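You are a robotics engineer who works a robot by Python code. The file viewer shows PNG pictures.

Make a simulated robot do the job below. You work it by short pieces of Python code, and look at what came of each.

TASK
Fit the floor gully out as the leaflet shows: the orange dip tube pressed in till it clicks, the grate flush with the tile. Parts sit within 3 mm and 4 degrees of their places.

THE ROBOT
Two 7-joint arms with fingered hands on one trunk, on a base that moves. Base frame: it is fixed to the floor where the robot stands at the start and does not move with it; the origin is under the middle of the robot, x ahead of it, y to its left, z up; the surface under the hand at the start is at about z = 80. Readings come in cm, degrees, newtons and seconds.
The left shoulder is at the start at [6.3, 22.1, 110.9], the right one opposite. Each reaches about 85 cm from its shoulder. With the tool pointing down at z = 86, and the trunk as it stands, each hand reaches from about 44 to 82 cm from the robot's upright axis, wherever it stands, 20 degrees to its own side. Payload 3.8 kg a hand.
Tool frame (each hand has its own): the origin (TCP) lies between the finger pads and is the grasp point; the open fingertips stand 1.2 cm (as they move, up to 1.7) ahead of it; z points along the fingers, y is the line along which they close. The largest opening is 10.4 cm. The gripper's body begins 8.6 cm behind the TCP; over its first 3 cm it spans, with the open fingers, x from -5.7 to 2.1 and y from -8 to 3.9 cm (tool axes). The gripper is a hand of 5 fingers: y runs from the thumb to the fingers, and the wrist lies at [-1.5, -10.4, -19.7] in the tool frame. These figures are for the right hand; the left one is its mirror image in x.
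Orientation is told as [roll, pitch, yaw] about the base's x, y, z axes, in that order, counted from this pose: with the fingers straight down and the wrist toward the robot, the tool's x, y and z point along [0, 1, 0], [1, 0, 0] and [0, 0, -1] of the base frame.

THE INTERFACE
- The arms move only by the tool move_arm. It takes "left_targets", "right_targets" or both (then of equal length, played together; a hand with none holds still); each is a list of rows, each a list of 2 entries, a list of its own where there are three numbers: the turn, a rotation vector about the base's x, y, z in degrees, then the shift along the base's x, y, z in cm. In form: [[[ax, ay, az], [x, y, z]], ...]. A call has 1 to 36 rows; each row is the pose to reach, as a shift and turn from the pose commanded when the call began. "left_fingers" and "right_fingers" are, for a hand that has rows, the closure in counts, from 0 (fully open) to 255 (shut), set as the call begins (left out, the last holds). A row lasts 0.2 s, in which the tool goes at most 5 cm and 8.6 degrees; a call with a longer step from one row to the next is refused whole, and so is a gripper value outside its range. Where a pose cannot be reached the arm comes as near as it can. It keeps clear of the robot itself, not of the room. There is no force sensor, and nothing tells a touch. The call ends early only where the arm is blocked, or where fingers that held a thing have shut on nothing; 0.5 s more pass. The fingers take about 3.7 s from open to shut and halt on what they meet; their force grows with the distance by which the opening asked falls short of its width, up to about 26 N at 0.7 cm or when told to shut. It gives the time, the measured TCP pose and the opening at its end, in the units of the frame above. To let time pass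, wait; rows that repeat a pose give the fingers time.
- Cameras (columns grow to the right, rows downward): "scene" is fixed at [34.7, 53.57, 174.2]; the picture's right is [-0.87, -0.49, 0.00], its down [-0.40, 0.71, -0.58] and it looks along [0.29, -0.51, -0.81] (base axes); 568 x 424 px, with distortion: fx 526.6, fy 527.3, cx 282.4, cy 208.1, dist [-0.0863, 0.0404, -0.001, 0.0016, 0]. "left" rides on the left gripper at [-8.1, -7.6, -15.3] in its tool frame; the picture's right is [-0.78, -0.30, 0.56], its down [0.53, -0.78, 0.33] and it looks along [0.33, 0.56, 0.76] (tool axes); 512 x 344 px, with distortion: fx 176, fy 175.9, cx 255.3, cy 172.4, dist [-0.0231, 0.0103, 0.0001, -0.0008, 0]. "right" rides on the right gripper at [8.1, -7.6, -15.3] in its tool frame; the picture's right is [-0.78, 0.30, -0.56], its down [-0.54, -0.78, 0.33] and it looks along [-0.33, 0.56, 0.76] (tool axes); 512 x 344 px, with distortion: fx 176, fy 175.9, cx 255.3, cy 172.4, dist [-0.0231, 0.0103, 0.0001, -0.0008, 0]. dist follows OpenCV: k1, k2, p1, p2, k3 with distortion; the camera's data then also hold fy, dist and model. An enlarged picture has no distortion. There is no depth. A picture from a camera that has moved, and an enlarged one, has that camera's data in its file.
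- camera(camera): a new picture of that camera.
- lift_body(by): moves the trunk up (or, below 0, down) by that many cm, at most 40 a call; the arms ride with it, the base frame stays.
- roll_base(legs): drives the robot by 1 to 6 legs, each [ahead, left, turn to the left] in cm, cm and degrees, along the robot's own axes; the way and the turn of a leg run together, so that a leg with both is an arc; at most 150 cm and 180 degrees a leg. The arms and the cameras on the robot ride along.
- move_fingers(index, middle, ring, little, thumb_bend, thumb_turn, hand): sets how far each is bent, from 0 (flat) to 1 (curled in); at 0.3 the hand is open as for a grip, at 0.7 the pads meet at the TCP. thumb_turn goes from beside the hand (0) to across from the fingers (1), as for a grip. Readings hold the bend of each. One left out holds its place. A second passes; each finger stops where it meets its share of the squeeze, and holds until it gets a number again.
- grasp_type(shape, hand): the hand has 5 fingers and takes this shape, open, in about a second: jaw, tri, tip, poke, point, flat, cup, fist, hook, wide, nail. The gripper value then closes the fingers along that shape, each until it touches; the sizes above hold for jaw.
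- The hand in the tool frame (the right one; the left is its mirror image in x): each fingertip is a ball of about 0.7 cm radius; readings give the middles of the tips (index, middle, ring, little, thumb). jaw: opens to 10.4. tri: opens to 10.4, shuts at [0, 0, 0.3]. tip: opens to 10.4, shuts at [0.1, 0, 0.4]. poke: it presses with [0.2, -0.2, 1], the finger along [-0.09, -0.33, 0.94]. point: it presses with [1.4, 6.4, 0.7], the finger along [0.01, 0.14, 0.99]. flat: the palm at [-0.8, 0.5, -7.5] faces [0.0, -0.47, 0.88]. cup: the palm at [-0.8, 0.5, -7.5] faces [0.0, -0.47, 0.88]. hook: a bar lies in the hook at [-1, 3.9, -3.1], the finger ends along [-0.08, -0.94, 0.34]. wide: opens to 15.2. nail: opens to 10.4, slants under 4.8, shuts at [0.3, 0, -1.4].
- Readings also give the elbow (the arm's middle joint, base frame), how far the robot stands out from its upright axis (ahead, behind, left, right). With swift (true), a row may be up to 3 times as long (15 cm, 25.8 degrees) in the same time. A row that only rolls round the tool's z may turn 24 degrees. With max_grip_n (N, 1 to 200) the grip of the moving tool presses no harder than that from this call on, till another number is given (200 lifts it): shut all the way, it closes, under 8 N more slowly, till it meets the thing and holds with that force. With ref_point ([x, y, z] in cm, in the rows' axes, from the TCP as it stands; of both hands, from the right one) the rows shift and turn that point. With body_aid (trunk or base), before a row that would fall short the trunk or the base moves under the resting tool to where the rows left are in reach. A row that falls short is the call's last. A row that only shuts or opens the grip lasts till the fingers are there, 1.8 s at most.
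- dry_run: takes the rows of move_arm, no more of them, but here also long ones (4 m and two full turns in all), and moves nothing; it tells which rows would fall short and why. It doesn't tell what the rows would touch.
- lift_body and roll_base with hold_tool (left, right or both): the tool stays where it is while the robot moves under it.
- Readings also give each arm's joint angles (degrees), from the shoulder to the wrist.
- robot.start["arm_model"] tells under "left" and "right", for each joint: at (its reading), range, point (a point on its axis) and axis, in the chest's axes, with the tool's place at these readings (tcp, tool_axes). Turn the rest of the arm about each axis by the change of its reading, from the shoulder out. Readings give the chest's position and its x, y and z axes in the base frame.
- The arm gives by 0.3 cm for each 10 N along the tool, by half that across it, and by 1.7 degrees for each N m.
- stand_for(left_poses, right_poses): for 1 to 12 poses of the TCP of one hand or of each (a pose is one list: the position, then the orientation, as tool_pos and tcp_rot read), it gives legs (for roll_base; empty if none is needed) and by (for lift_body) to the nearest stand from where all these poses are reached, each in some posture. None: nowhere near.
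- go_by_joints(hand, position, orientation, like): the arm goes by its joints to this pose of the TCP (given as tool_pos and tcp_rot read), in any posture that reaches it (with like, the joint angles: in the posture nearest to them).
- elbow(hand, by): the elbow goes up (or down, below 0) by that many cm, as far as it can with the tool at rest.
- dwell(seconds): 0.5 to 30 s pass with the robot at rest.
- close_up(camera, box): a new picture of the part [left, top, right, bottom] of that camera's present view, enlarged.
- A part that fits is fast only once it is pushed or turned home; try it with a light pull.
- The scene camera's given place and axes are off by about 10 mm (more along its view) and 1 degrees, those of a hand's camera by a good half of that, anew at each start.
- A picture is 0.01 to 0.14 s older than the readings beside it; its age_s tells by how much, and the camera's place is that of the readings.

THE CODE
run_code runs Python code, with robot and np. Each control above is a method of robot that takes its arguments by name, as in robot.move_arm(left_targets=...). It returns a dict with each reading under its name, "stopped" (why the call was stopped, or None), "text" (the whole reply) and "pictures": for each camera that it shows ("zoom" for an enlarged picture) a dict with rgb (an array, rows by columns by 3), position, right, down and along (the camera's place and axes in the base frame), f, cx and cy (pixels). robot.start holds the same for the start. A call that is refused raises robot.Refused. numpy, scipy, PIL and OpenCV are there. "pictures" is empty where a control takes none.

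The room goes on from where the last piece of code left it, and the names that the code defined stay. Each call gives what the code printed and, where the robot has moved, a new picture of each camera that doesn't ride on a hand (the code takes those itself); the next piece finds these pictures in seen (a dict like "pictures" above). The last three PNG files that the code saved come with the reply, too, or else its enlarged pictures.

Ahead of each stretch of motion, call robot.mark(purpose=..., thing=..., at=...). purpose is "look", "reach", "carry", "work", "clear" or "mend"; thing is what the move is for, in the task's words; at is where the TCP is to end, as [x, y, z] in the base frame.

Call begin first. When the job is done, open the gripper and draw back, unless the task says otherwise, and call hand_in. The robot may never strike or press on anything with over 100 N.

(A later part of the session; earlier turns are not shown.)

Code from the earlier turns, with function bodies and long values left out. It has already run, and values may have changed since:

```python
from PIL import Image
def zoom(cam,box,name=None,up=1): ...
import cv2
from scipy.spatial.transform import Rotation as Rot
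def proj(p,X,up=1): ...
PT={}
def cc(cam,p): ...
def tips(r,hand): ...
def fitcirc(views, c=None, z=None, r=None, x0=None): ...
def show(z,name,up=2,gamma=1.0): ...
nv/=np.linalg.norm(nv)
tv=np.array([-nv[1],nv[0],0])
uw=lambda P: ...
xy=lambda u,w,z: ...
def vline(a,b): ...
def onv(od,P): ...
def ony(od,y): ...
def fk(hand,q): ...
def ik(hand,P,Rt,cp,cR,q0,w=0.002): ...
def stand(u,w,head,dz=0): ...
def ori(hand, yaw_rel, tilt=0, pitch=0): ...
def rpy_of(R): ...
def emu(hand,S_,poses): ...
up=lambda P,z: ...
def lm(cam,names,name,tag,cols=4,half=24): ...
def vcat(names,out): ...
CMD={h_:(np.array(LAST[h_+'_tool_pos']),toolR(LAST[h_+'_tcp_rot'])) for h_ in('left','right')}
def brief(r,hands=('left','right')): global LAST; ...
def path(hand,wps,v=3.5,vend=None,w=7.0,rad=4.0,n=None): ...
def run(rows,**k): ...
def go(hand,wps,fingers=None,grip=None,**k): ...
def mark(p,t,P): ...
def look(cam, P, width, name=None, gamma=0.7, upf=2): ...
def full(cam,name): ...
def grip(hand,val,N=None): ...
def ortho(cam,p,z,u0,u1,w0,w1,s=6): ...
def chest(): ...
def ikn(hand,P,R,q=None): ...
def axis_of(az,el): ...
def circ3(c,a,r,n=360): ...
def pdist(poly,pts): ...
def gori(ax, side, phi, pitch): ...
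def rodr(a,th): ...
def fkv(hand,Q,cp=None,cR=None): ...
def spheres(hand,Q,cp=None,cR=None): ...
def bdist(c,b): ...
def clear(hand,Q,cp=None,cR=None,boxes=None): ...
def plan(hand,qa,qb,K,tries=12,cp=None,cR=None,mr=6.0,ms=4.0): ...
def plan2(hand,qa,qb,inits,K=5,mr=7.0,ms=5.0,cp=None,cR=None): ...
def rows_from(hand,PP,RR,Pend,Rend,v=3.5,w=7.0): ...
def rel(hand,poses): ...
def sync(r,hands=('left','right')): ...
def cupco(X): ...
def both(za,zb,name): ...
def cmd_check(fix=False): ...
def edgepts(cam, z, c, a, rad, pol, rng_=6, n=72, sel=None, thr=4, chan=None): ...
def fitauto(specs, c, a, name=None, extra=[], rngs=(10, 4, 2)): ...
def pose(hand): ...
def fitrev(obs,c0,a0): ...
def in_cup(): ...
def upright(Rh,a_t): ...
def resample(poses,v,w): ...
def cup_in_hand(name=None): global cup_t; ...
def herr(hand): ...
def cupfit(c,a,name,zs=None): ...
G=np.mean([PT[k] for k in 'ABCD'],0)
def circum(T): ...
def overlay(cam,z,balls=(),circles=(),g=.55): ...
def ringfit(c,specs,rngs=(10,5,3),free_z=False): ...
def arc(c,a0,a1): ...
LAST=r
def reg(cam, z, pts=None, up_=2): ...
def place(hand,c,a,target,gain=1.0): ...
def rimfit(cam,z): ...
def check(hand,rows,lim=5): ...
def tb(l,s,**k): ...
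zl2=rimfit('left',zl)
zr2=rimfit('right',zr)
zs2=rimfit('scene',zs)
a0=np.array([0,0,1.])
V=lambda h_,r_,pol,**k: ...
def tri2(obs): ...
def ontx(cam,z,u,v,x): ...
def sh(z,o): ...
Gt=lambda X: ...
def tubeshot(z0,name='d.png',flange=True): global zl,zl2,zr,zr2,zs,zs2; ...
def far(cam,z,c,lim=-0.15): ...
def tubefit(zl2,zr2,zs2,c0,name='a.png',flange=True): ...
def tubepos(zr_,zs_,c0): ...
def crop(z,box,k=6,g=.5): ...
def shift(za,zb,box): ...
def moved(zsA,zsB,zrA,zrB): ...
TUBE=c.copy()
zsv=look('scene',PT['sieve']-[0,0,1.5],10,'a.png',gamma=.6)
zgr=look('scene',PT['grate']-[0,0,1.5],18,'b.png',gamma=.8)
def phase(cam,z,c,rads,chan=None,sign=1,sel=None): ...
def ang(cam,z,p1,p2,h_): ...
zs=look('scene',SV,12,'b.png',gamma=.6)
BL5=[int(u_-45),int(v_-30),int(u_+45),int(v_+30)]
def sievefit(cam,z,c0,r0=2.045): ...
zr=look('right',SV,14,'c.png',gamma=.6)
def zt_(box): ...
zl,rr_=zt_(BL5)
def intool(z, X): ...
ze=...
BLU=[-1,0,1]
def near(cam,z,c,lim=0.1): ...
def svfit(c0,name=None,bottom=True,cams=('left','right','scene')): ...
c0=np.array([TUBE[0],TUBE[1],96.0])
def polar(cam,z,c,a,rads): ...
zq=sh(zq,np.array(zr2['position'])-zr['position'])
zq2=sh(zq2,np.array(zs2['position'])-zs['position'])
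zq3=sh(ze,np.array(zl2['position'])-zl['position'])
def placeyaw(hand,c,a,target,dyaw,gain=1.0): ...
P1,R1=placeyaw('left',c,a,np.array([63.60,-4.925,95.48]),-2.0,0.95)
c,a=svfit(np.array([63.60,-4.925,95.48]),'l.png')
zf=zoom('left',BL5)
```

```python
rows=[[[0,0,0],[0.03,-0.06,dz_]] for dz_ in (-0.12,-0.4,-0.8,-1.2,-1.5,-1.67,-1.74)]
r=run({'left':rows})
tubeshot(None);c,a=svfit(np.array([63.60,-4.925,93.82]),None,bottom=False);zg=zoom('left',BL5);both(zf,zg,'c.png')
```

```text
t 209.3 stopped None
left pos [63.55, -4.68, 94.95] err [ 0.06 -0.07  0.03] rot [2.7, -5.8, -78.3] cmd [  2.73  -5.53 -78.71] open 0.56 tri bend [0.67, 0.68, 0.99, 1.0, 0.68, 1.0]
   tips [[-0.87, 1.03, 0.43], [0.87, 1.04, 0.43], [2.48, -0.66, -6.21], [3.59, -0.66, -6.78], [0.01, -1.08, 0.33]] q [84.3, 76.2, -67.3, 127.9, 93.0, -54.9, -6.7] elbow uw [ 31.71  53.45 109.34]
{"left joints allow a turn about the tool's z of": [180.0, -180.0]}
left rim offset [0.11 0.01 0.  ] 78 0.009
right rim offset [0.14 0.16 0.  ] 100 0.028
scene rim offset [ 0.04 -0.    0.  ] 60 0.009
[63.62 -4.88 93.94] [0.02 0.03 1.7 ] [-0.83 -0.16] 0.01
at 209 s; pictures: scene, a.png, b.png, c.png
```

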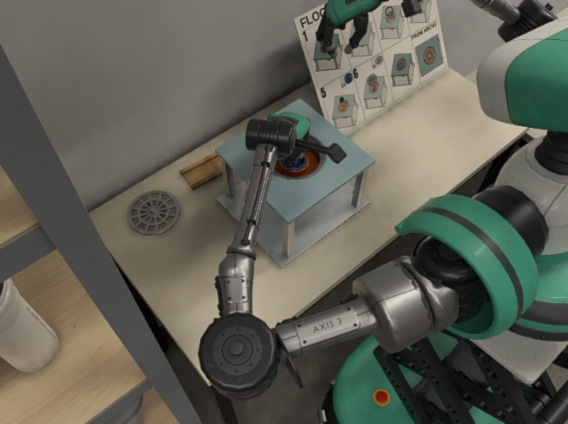

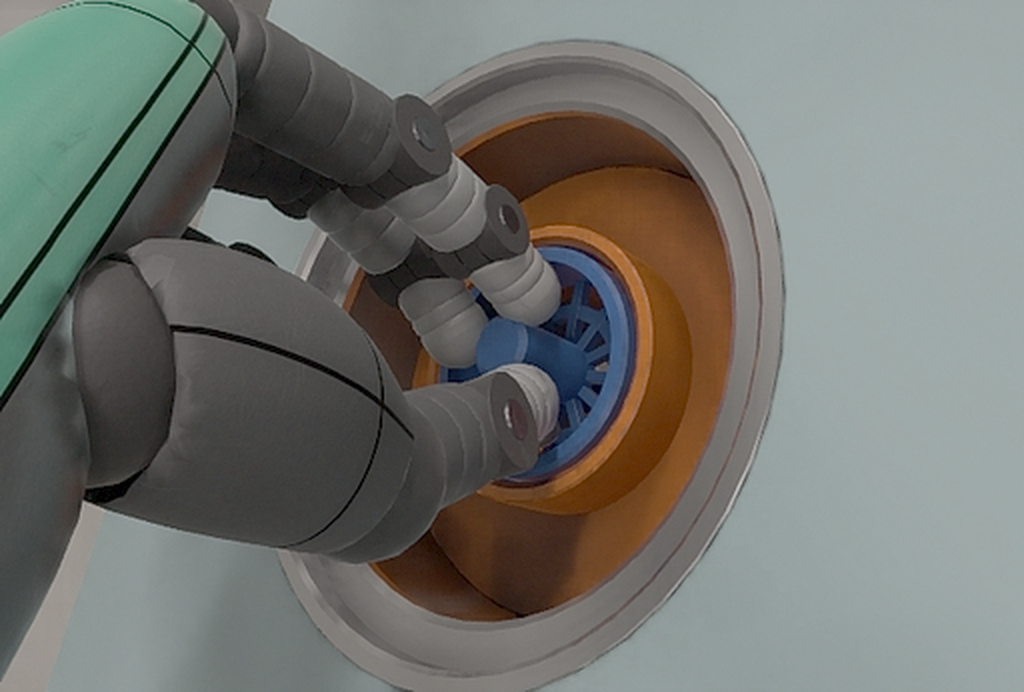

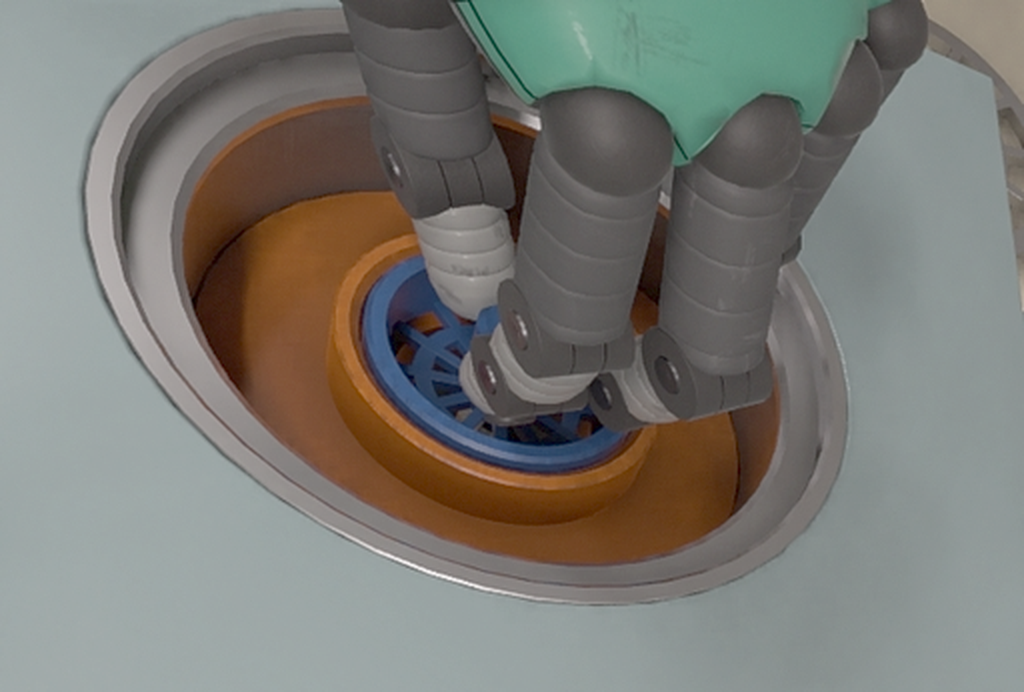

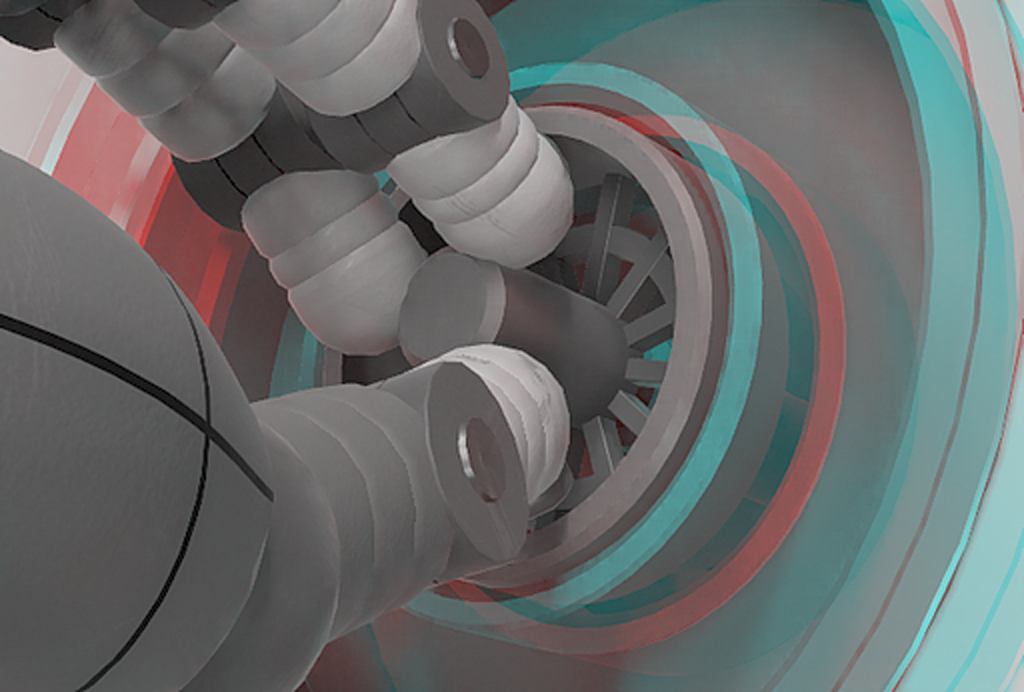

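```python
mark('clear','blue sieve',CMD['left'][0]+[0,0,5])
r=grip('left',222)
tubeshot(None);c,a=svfit(np.array([63.60,-4.925,93.85]),None,bottom=False);zh=zoom('left',BL5);both(zg,zh,'c.png')
GR=PT['grate'].copy()
for yw in (-36.5,-25,-10):
    OG=ori('left',yw,3,2.5)
    PGr=np.array([GR[0],GR[1],83.2])-OG@np.array([0,0.12,0.38])
    P0=CMD['left'][0]
    wps=[(np.array([P0[0],P0[1],100.3]),None),(np.array([PGr[0],PGr[1],99.5]),OG),(PGr,None)]
    rows=path('left',wps,v=3.2,rad=7);print(yw);check('left',rows)
for rw in rows:
    P=CMD['left'][0]+rw[1]; print(np.round(uw(P),1),end=' ')
```

```text
t 210.7 stopped None
left pos [63.55, -4.66, 94.96] err [ 0.06 -0.05  0.04] rot [2.7, -5.8, -78.3] cmd [  2.73  -5.53 -78.71] open 1.3 tri bend [0.64, 0.65, 0.97, 0.97, 0.65, 1.0]
   tips [[-0.93, 1.44, 0.37], [0.94, 1.24, 0.46], [2.57, -0.58, -5.86], [3.59, -0.77, -6.31], [-0.06, -1.41, 0.26]] q [84.3, 76.2, -67.3, 127.9, 93.0, -54.9, -6.8] elbow uw [ 31.71  53.45 109.34]
{"left joints allow a turn about the tool's z of": [180.0, -180.0]}
left rim offset [0.12 0.01 0.  ] 77 0.009
right rim offset [0.14 0.16 0.  ] 100 0.024
scene rim offset [ 0.04 -0.    0.  ] 59 0.008
[63.56 -4.83 93.81] [-0.04  0.09  1.57] [-0.27 -0.22] 0.01
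-36.5
end q [ 76.  65. -68.  72. 103. -52. -41.] {'table': (1.9, (10, 8)), 'stand': (-1.8, (0, 8)), 'wall': (3.5, (8, 9)), 'shelf': (2.2, (6, 2))}
19 every row is in reach

-25
end q [ 77.  68. -71.  79.  92. -46. -21.] {'table': (1.9, (10, 8)), 'stand': (-1.8, (0, 8)), 'wall': (3.4, (8, 9)), 'shelf': (2.3, (6, 2))}
19 every row is in reach

-10
end q [ 78.  69. -74.  85.  74. -45.   8.] {'table': (1.9, (10, 8)), 'stand': (-1.8, (0, 8)), 'wall': (3.5, (8, 9)), 'shelf': (2.4, (6, 2))}
19 every row is in reach

[60.7 19.1 95.7] [60.7 19.1 98. ] [61.4 20.  99.9] [ 62.9  22.3 100.2] [ 64.7  24.8 100.1] [ 66.5  27.4 100. ] [68.2 29.9 99.9] [70.  32.5 99.9] [71.7 35.  99.8] [73.5 37.6 99.7] [75.1 39.9 99.3] [76.3 41.7 98.3] [77.1 42.9 96.6] [77.6 43.5 94.3] [77.6 43.6 91.3] [77.6 43.6 88.2] [77.6 43.6 85.6] [77.6 43.6 84.1] [77.6 43.6 83.6]
at 211 s; pictures: scene, a.png, b.png, c.png
```

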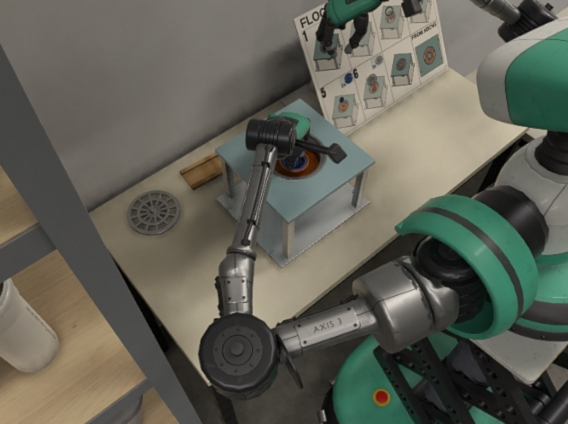

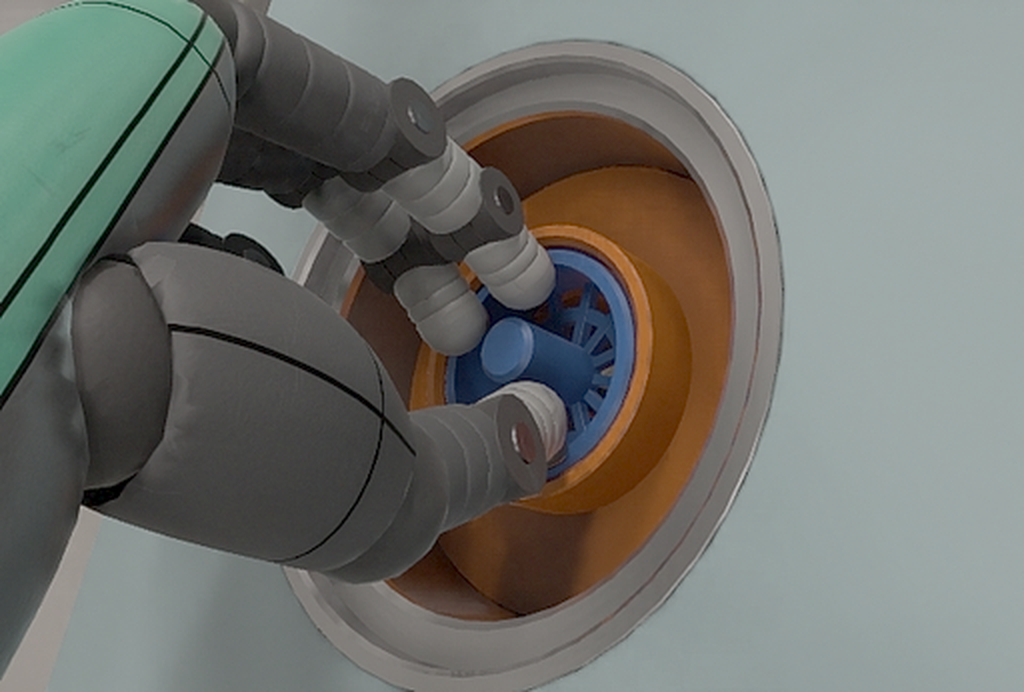

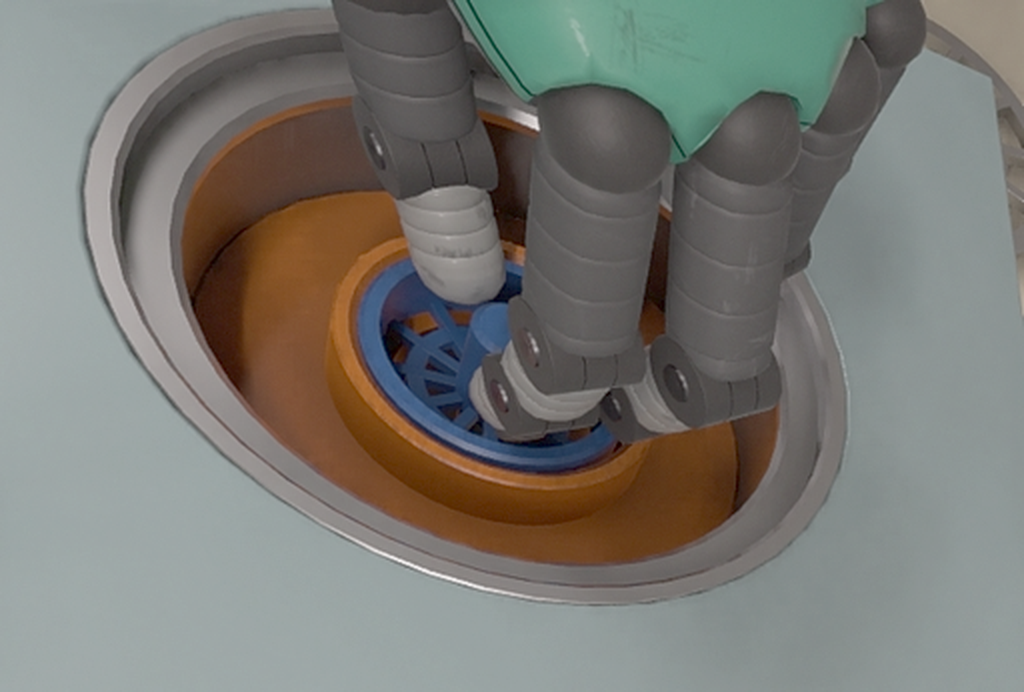

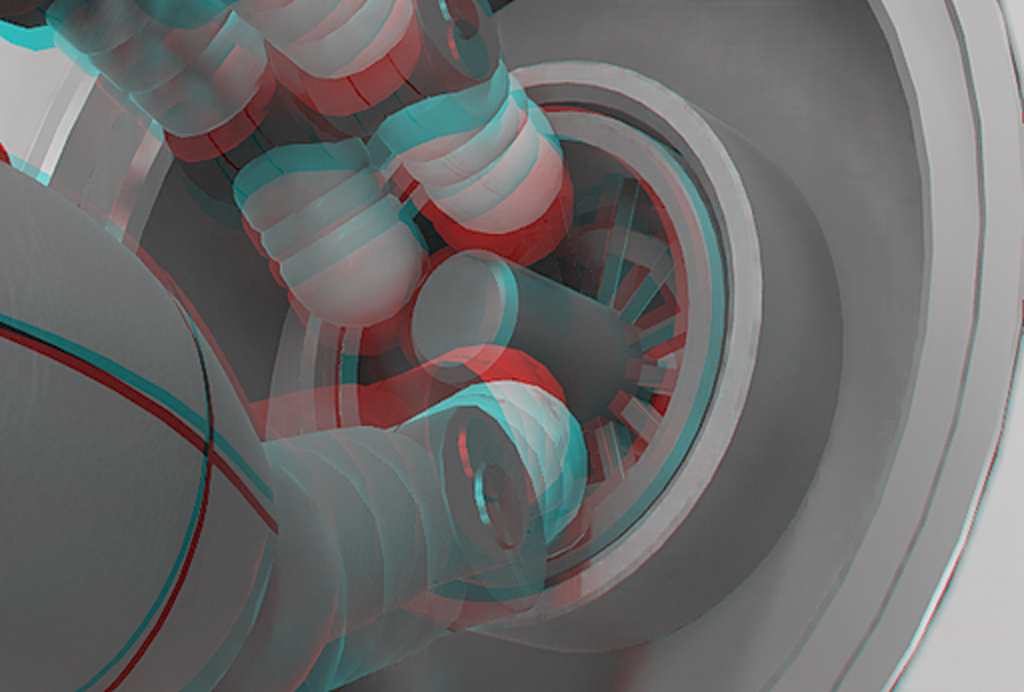

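```python
OG=ori('left',-30,3,2.5)
PGr=np.array([GR[0],GR[1],83.2])-OG@np.array([0,0.12,0.38])
P0=CMD['left'][0]
wps=[(np.array([P0[0],P0[1],100.8]),None),(np.array([PGr[0],PGr[1],99.5]),OG),(PGr,None)]
rows=[[[0,0,0],[0,0,0.25]]]+path('left',wps,v=3.0,rad=7)
mark('reach','grate',[PGr[0],PGr[1],81.85])
if check('left',rows):
    r=run({'left':rows})
    zl=look('left',GR-[0,0,1],20,'a.png',gamma=.7)
    zr=look('right',[G[0],G[1],94.5],20,'b.png',gamma=.6); zs=look('scene',[G[0],G[1],94.5],20,'c.png',gamma=.6)
    zr2=rimfit('right',zr); zs2=rimfit('scene',zs);c,a=svfit(np.array([63.58,-4.87,93.82]),None,bottom=False,cams=('right','scene'))
```

```text
end q [ 76.  67. -70.  76.  97. -48. -30.] {'table': (1.9, (11, 8)), 'stand': (-2.3, (0, 8)), 'wall': (3.4, (9, 9)), 'shelf': (2.2, (7, 2))}
21 every row is in reach

t 215.3 stopped None
left pos [88.18, 12.0, 83.63] err [-0.07 -0.    0.06] rot [2.8, -2.4, -51.7] cmd [  3.    -2.5  -51.73] open 1.31 tri bend [0.64, 0.65, 0.95, 0.96, 0.65, 1.0]
   tips [[-0.93, 1.44, 0.37], [0.94, 1.24, 0.46], [2.53, -0.74, -5.61], [3.61, -0.85, -6.2], [0.02, -1.46, 0.34]] q [75.9, 67.0, -69.1, 76.0, 97.2, -48.8, -29.7] elbow uw [ 35.24  51.31 106.  ]
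{"left joints allow a turn about the tool's z of": [50.0, -160.0]}
right rim offset [0.13 0.15 0.  ] 120 0.03
scene rim offset [ 0.01 -0.    0.  ] 120 0.025
[63.55 -4.83 93.8 ] [-0.05  0.09  1.55] [ 0.47 -0.14] 0.017
at 215 s; pictures: scene, a.png, b.png, c.png
```

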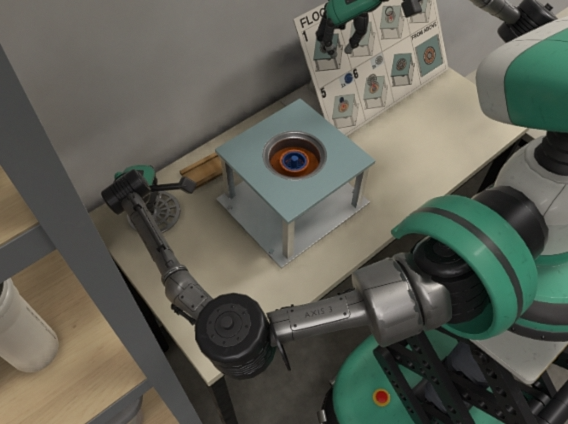

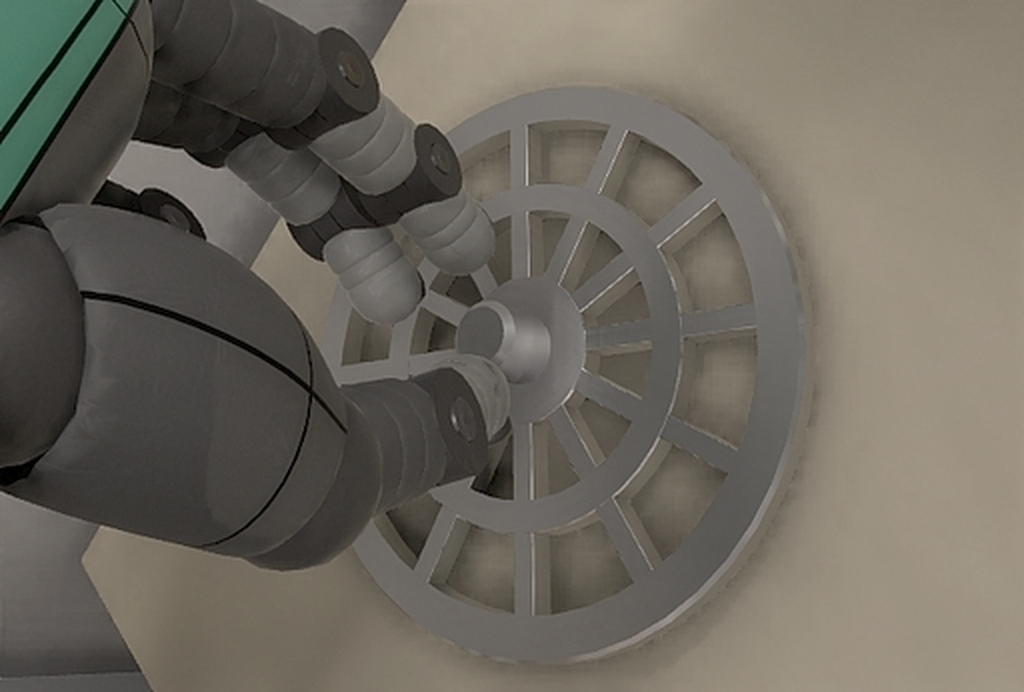

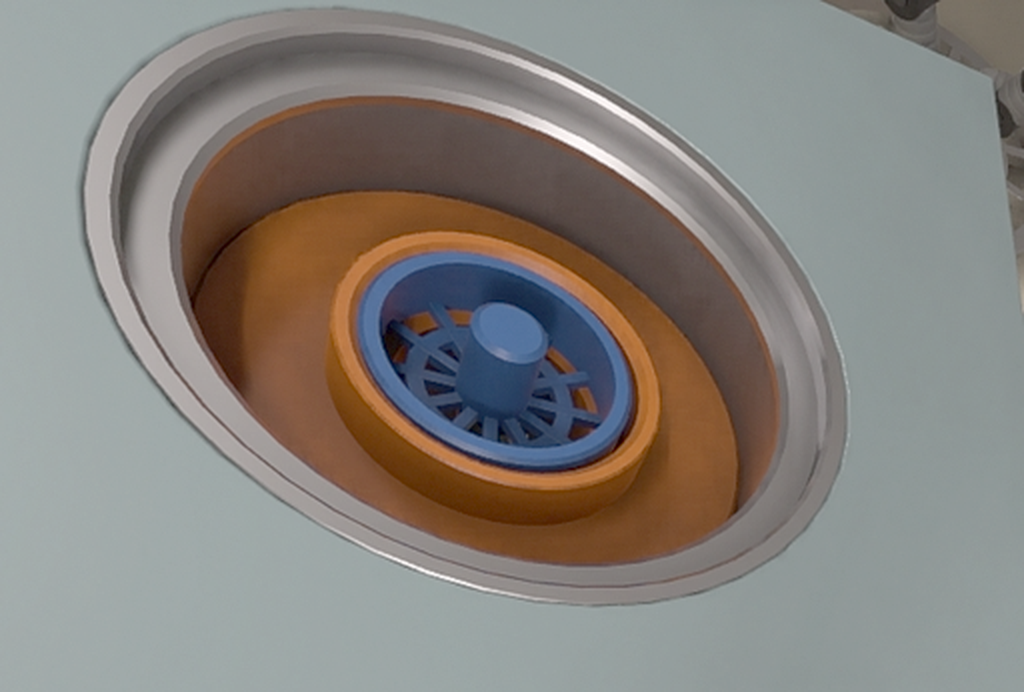

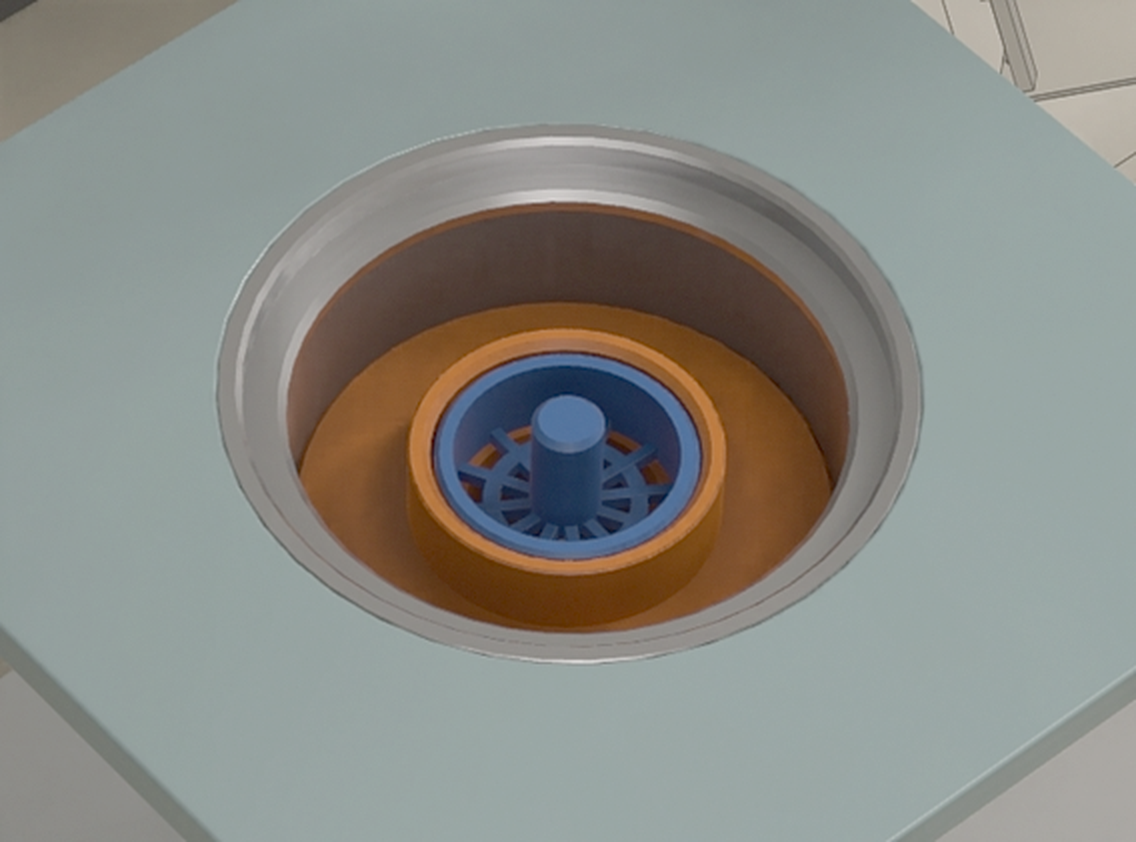

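```python
SVF=c.copy()
zq=sh(look('right',SVF,8),np.array(zr2['position'])-zr['position']);zq2=sh(look('scene',SVF,8),np.array(zs2['position'])-zs['position'])
print('post top',tri2([('right',zr2,509,329),('scene',zs2,570,421)]))
print([ang('scene',zs2,*p,92.55) for p in (((458,468),(655,522)),((660,448),(495,527)),((672,487),(480,504)))],[ang('right',zr2,*p,92.55) for p in (((388,323),(560,440)),((434,305),(527,440)),((402,367),(595,419)),((590,377),(432,404)))])
Image.fromarray(np.vstack([polar(cam,z,SVF-[0,0,1.27],a0,np.linspace(.6,2.05,90)) for cam,z in (('right',zq),('scene',zq2))])).save('n.png')
GREY=[-1,0,1]
def gcirc(cam,z,c0,r0,pol,zfix=None,rfix=None,sel=None,rngs=(10,4,3)):
    cx=np.array(c0,float);r_=r0
    for rg_ in rngs:
        pts=edgepts(cam,z,cx,a0,r_,pol,rg_,n=180,thr=1.0,chan=GREY,sel=sel)
        for _ in range(4):
            x,e=fitcirc([(cam,z,1,pts)],z=zfix,r=rfix,x0=[*cx,r_])
            d=np.abs(pdist(proj(cc(cam,z),circ3(x[:3],a0,x[3],180)),pts));pts=pts[d<max(.5,2*np.median(d))]
        cx=x[:3];r_=x[3]
    print(cam,x.round(3).tolist(),e,len(pts));return x
g0=GR-[0,0,1.43]
xs1=gcirc('scene',zgr,g0,4.85,1,zfix=80.55);xs2=gcirc('scene',zgr,g0,2.9,1,zfix=80.55)
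xl1=gcirc('left',zl,g0+[.17,-.05,0],xs1[3],1,rfix=xs1[3]);xl2=gcirc('left',zl,xl1[:3],xs2[3],1,rfix=xs2[3]);xl3=gcirc('left',zl,xl1[:3],xs1[3],1,zfix=80.6)
overlay('left',zl,tips(LAST,'left')[[0,1,4]],[(xl1[:3],xl1[3]),(xl1[:3],xs2[3]),(xl1[:3]+[0,0,1.43],.55)]).save('o.png')
overlay('scene',zgr,[],[(xs1[:3],xs1[3]),(xs2[:3],xs2[3]),(xs1[:3]+[0,0,1.43],.55)]).save('p.png')
for x in (xl1,xl2,xl3): print(intool(zl,x[:3]),intool(zl,np.array([*x[:2],83.25])))
```

```text
post top (array([63.52, -4.82, 94.68]), [0.01, 0.01])
[np.float64(0.5), np.float64(-8.5), np.float64(-3.4)] [np.float64(-1.9), np.float64(0.2), np.float64(-3.3), np.float64(-2.0)]
scene [88.387, 11.918, 80.55, 4.888] 0.009 113
scene [88.391, 11.917, 80.55, 2.885] 0.009 79
left [88.385, 11.929, 80.583, 4.888] 0.01 81
left [88.333, 11.941, 80.671, 2.885] 0.009 54
left [88.374, 11.927, 80.6, 4.883] 0.01 83
[-0.05  0.07  2.88] [0.08 0.19 0.22]
[-0.08  0.04  2.79] [0.04 0.14 0.22]
[-0.06  0.07  2.87] [0.07 0.18 0.22]
at 215 s; pictures: n.png, o.png, p.png
```

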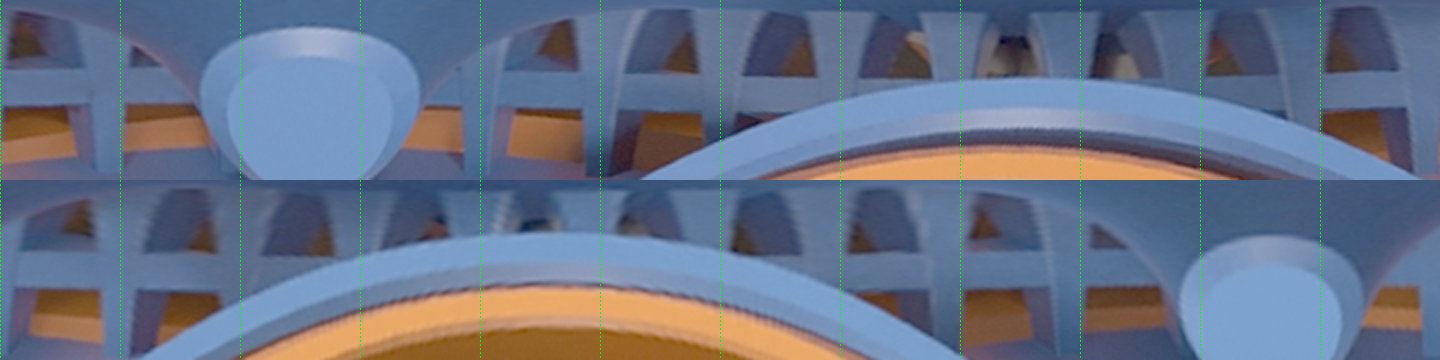

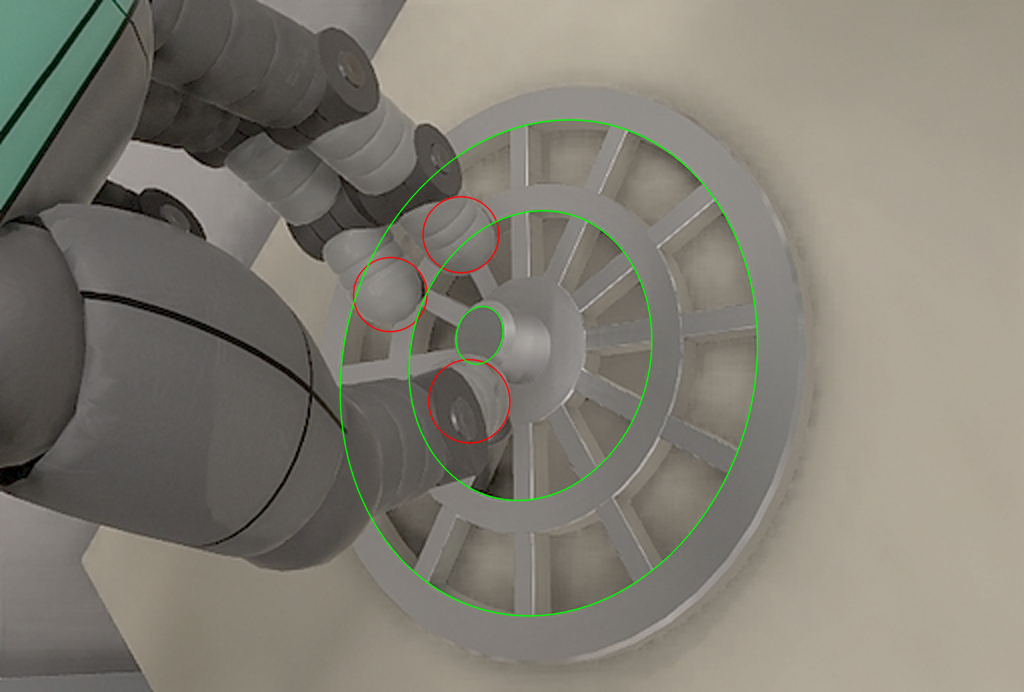

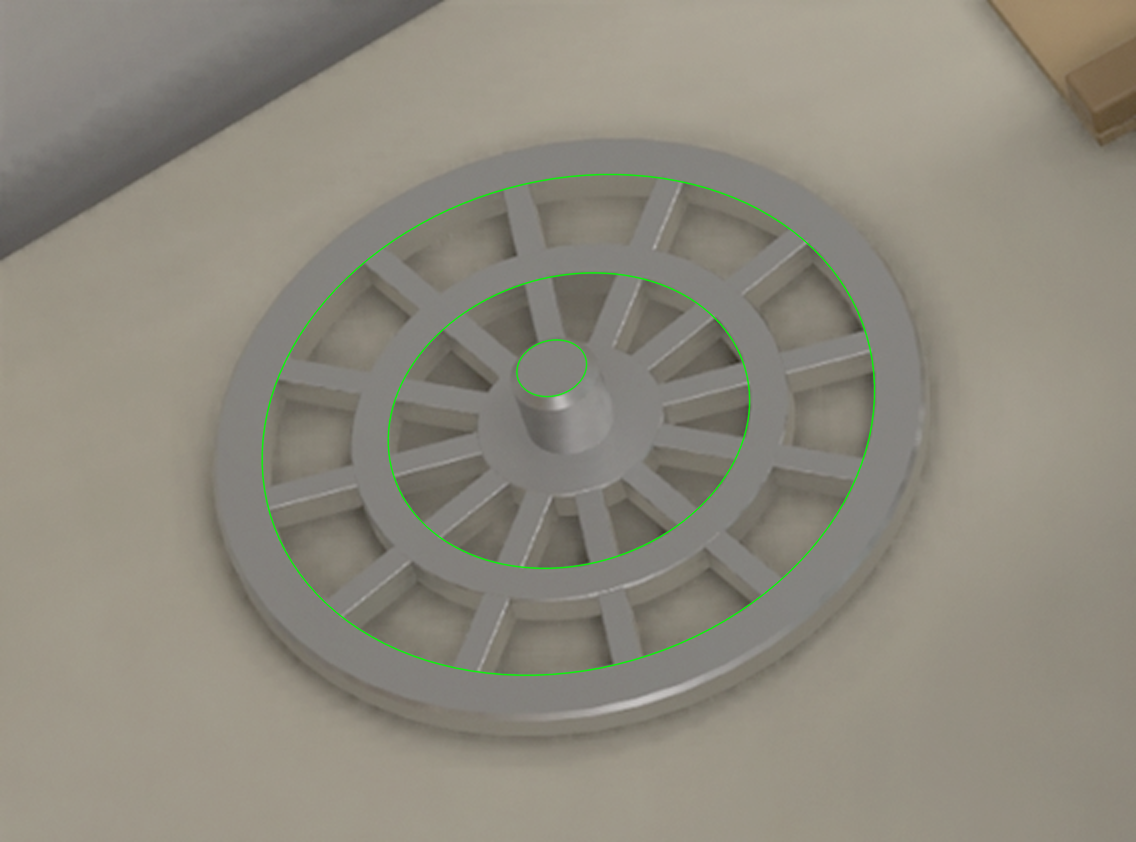

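```python
dv=ori('left',-30)@np.array([-0.05,-0.12,0])
rows=[[[0,0,0],(dv*k+[0,0,dz_]).round(3).tolist()] for k,dz_ in ((.6,-0.25),(1,-0.8),(1,-1.3),(1,-1.53))]
r=run({'left':rows})
fl=robot.camera(camera='left')['pictures']['left'];Pm,Rm=pose('left');u_,v_=proj(cc('left',fl),Pm+Rm@np.array([0,0,1.3]))[0]
BL6=[int(u_-75),int(v_-58),int(u_+95),int(v_+58)]
za=zoom('left',BL6);x1=gcirc('left',za,xl1[:3],4.888,1,rfix=4.888);print(intool(za,x1[:3]))
za5=zoom('left',BL5);show(za,'a.png',2,.7);show(za5,'b.png',2,.6)
zq=look('scene',GR-[0,0,1.5],18);both(zgr,zq,'c.png')
```

```text
t 216.3 stopped None
left pos [88.2, 11.99, 82.05] err [ 0.06 -0.08  0.01] rot [2.8, -2.4, -51.8] cmd [  3.    -2.5  -51.73] open 1.31 tri bend [0.64, 0.65, 0.95, 0.96, 0.65, 1.0]
   tips [[-0.93, 1.44, 0.37], [0.94, 1.24, 0.46], [2.53, -0.74, -5.61], [3.61, -0.85, -6.2], [0.02, -1.46, 0.34]] q [74.4, 66.4, -69.2, 75.2, 97.4, -47.2, -30.7] elbow uw [ 35.34  51.1  105.28]
{"left joints allow a turn about the tool's z of": [50.0, -160.0]}
left [88.601, 11.856, 80.646, 4.888] 0.009 74
[0.04 0.11 1.4 ]
at 216 s; pictures: scene, a.png, b.png, c.png
```

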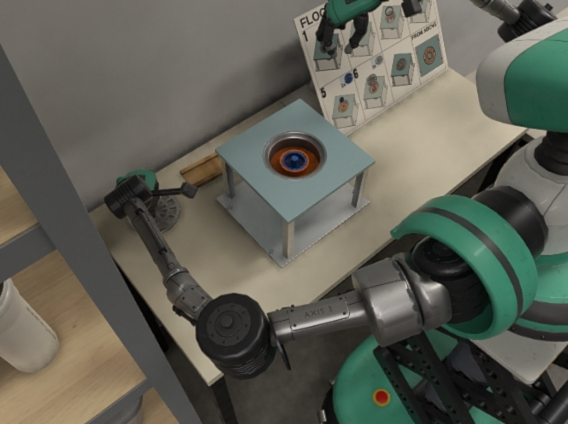

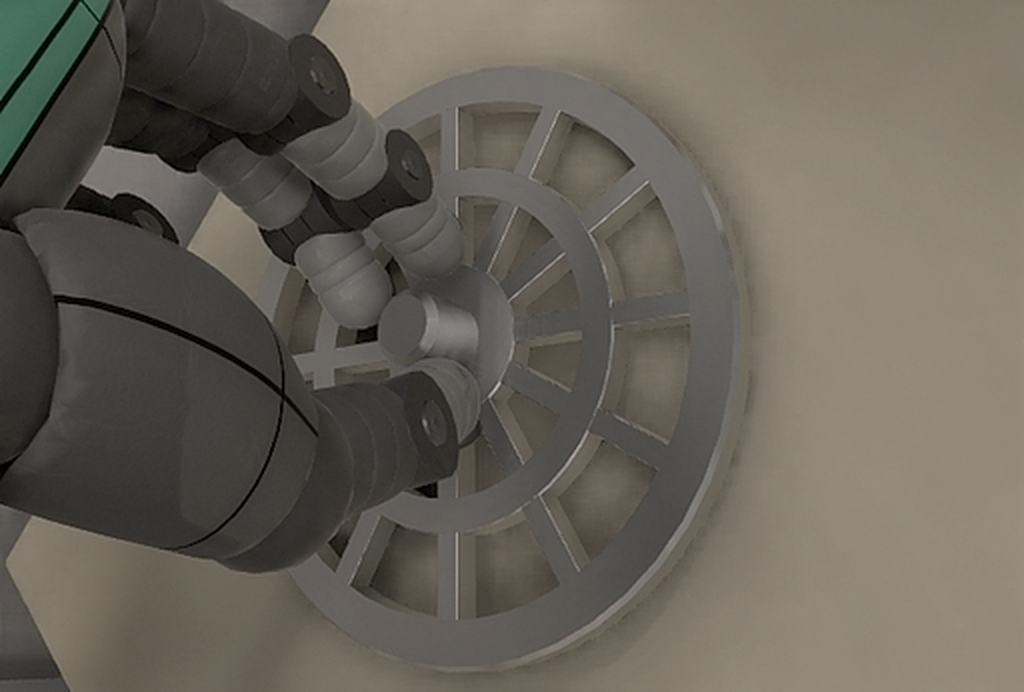

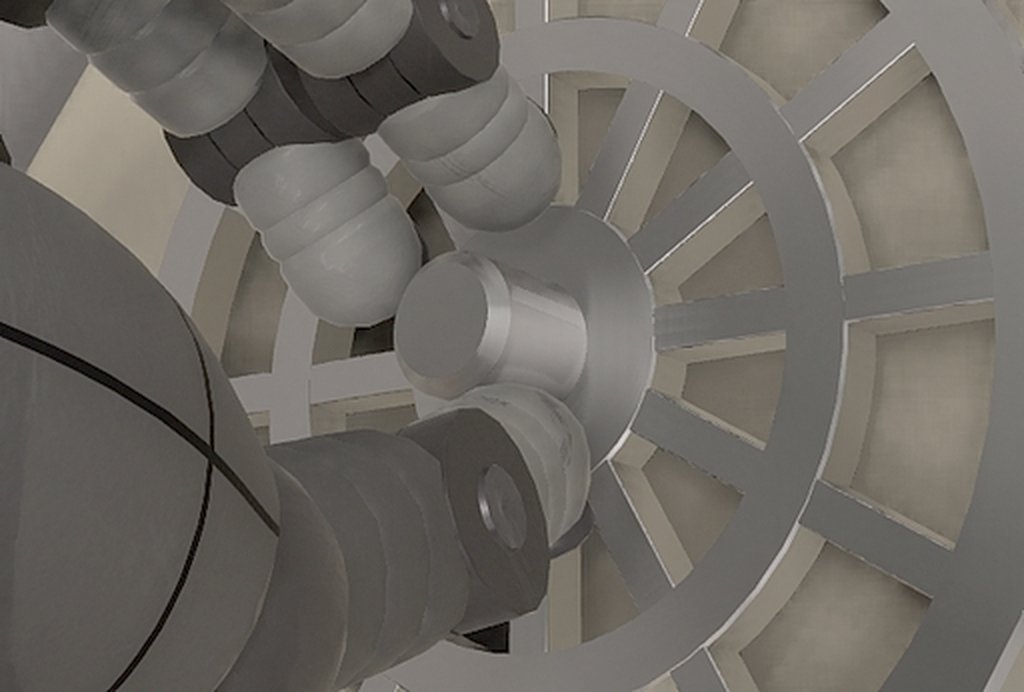

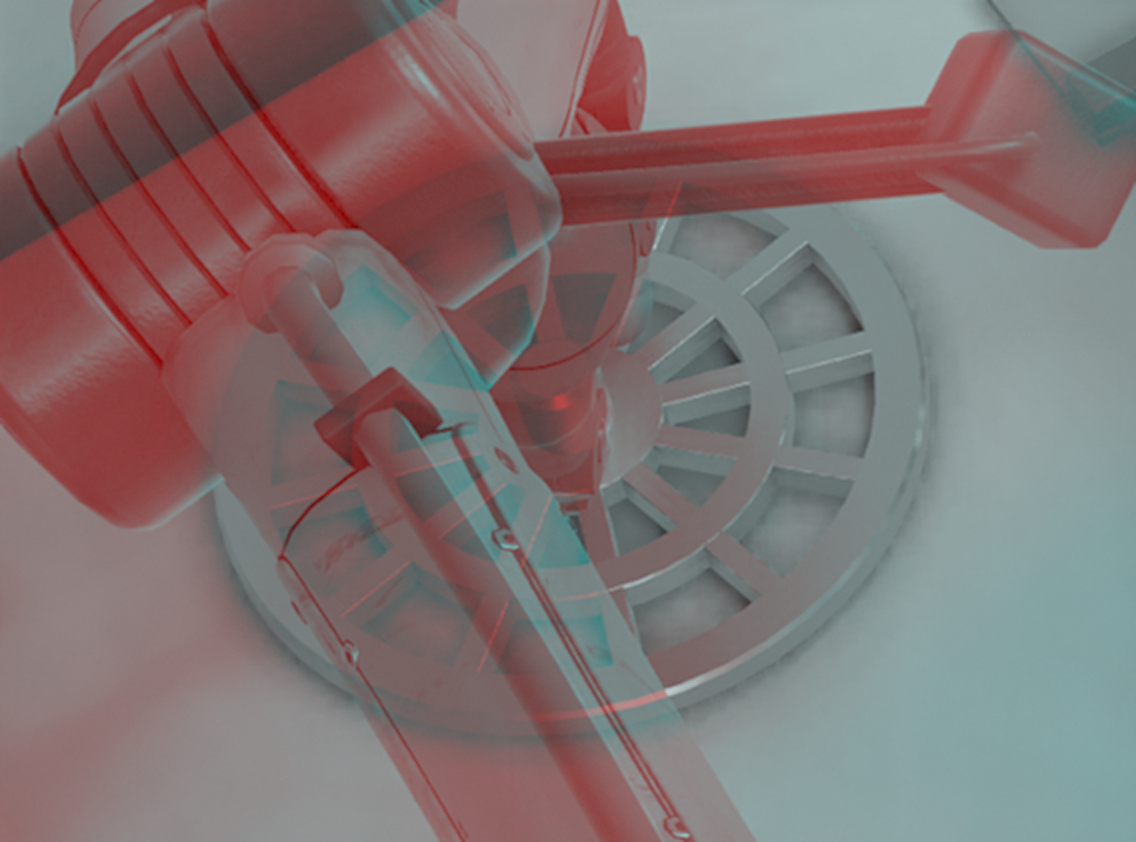

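```python
dv=ori('left',-30)@np.array([0,-0.1,0.1])
r=run({'left':[[[0,0,0],dv.round(3).tolist()]]})
r=grip('left',255,6)
zb=zoom('left',BL6);zb5=zoom('left',BL5);x2=gcirc('left',zb,x1[:3],4.888,1,rfix=4.888);print(intool(zb,x2[:3]))
if 0.2<LAST['left_opening']<0.9:
    mark('carry','grate',[G[0],G[1],96.9])
    r=run({'left':path('left',[(CMD['left'][0]+[0,0,1.2],None)],v=0.6)})
    zc=zoom('left',BL6);zc5=zoom('left',BL5);x3=gcirc('left',zc,x2[:3]+[0,0,1.2],4.888,1,rfix=4.888);print(intool(zc,x3[:3]))
    both(zb,zc,'a.png');both(zb5,zc5,'b.png');show(zc5,'c.png',2,.6)
```

```text
t 216.8 stopped None
left pos [88.09, 12.19, 81.91] err [ 0.01  0.05 -0.03] rot [2.8, -2.4, -51.7] cmd [  3.    -2.5  -51.73] open 1.31 tri bend [0.64, 0.65, 0.95, 0.96, 0.65, 1.0]
   tips [[-0.93, 1.44, 0.37], [0.94, 1.24, 0.46], [2.53, -0.74, -5.61], [3.61, -0.85, -6.2], [0.02, -1.46, 0.34]] q [74.1, 66.6, -69.2, 75.5, 97.4, -46.9, -30.6] elbow uw [ 35.26  51.28 105.6 ]
{"left joints allow a turn about the tool's z of": [50.0, -160.0]}
t 218.0 stopped None
left pos [88.08, 12.18, 81.9] err [ 0.    0.04 -0.04] rot [2.8, -2.4, -51.7] cmd [  3.    -2.5  -51.73] open 0.63 tri bend [0.67, 0.67, 0.98, 0.99, 0.67, 1.0]
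   tips [[-0.93, 0.87, 0.44], [0.86, 1.05, 0.42], [2.41, -0.76, -6.01], [3.65, -0.82, -6.58], [-0.02, -1.04, 0.32]] q [74.1, 66.7, -69.1, 75.5, 97.5, -46.9, -30.7] elbow uw [ 35.26  51.28 105.6 ]
{"left joints allow a turn about the tool's z of": [50.0, -160.0]}
left [88.275, 11.833, 80.634, 4.888] 0.01 77
[0.11 0.22 1.24]
t 219.3 stopped None
left pos [88.12, 12.02, 83.07] err [ 0.04 -0.12 -0.07] rot [2.8, -2.4, -51.7] cmd [  3.    -2.5  -51.73] open 0.58 tri bend [0.68, 0.67, 1.0, 1.0, 0.67, 1.0]
   tips [[-0.87, 0.91, 0.42], [0.92, 1.08, 0.44], [2.51, -0.52, -6.45], [3.65, -0.57, -7.06], [-0.02, -1.04, 0.32]] q [75.0, 67.1, -68.6, 76.3, 97.0, -48.3, -29.8] elbow uw [ 35.21  51.2  105.75]
{"left joints allow a turn about the tool's z of": [50.0, -160.0]}
left [88.588, 12.079, 81.489, 4.888] 0.012 44
[0.25 0.27 1.59]
at 219 s; pictures: scene, a.png, b.png, c.png
```

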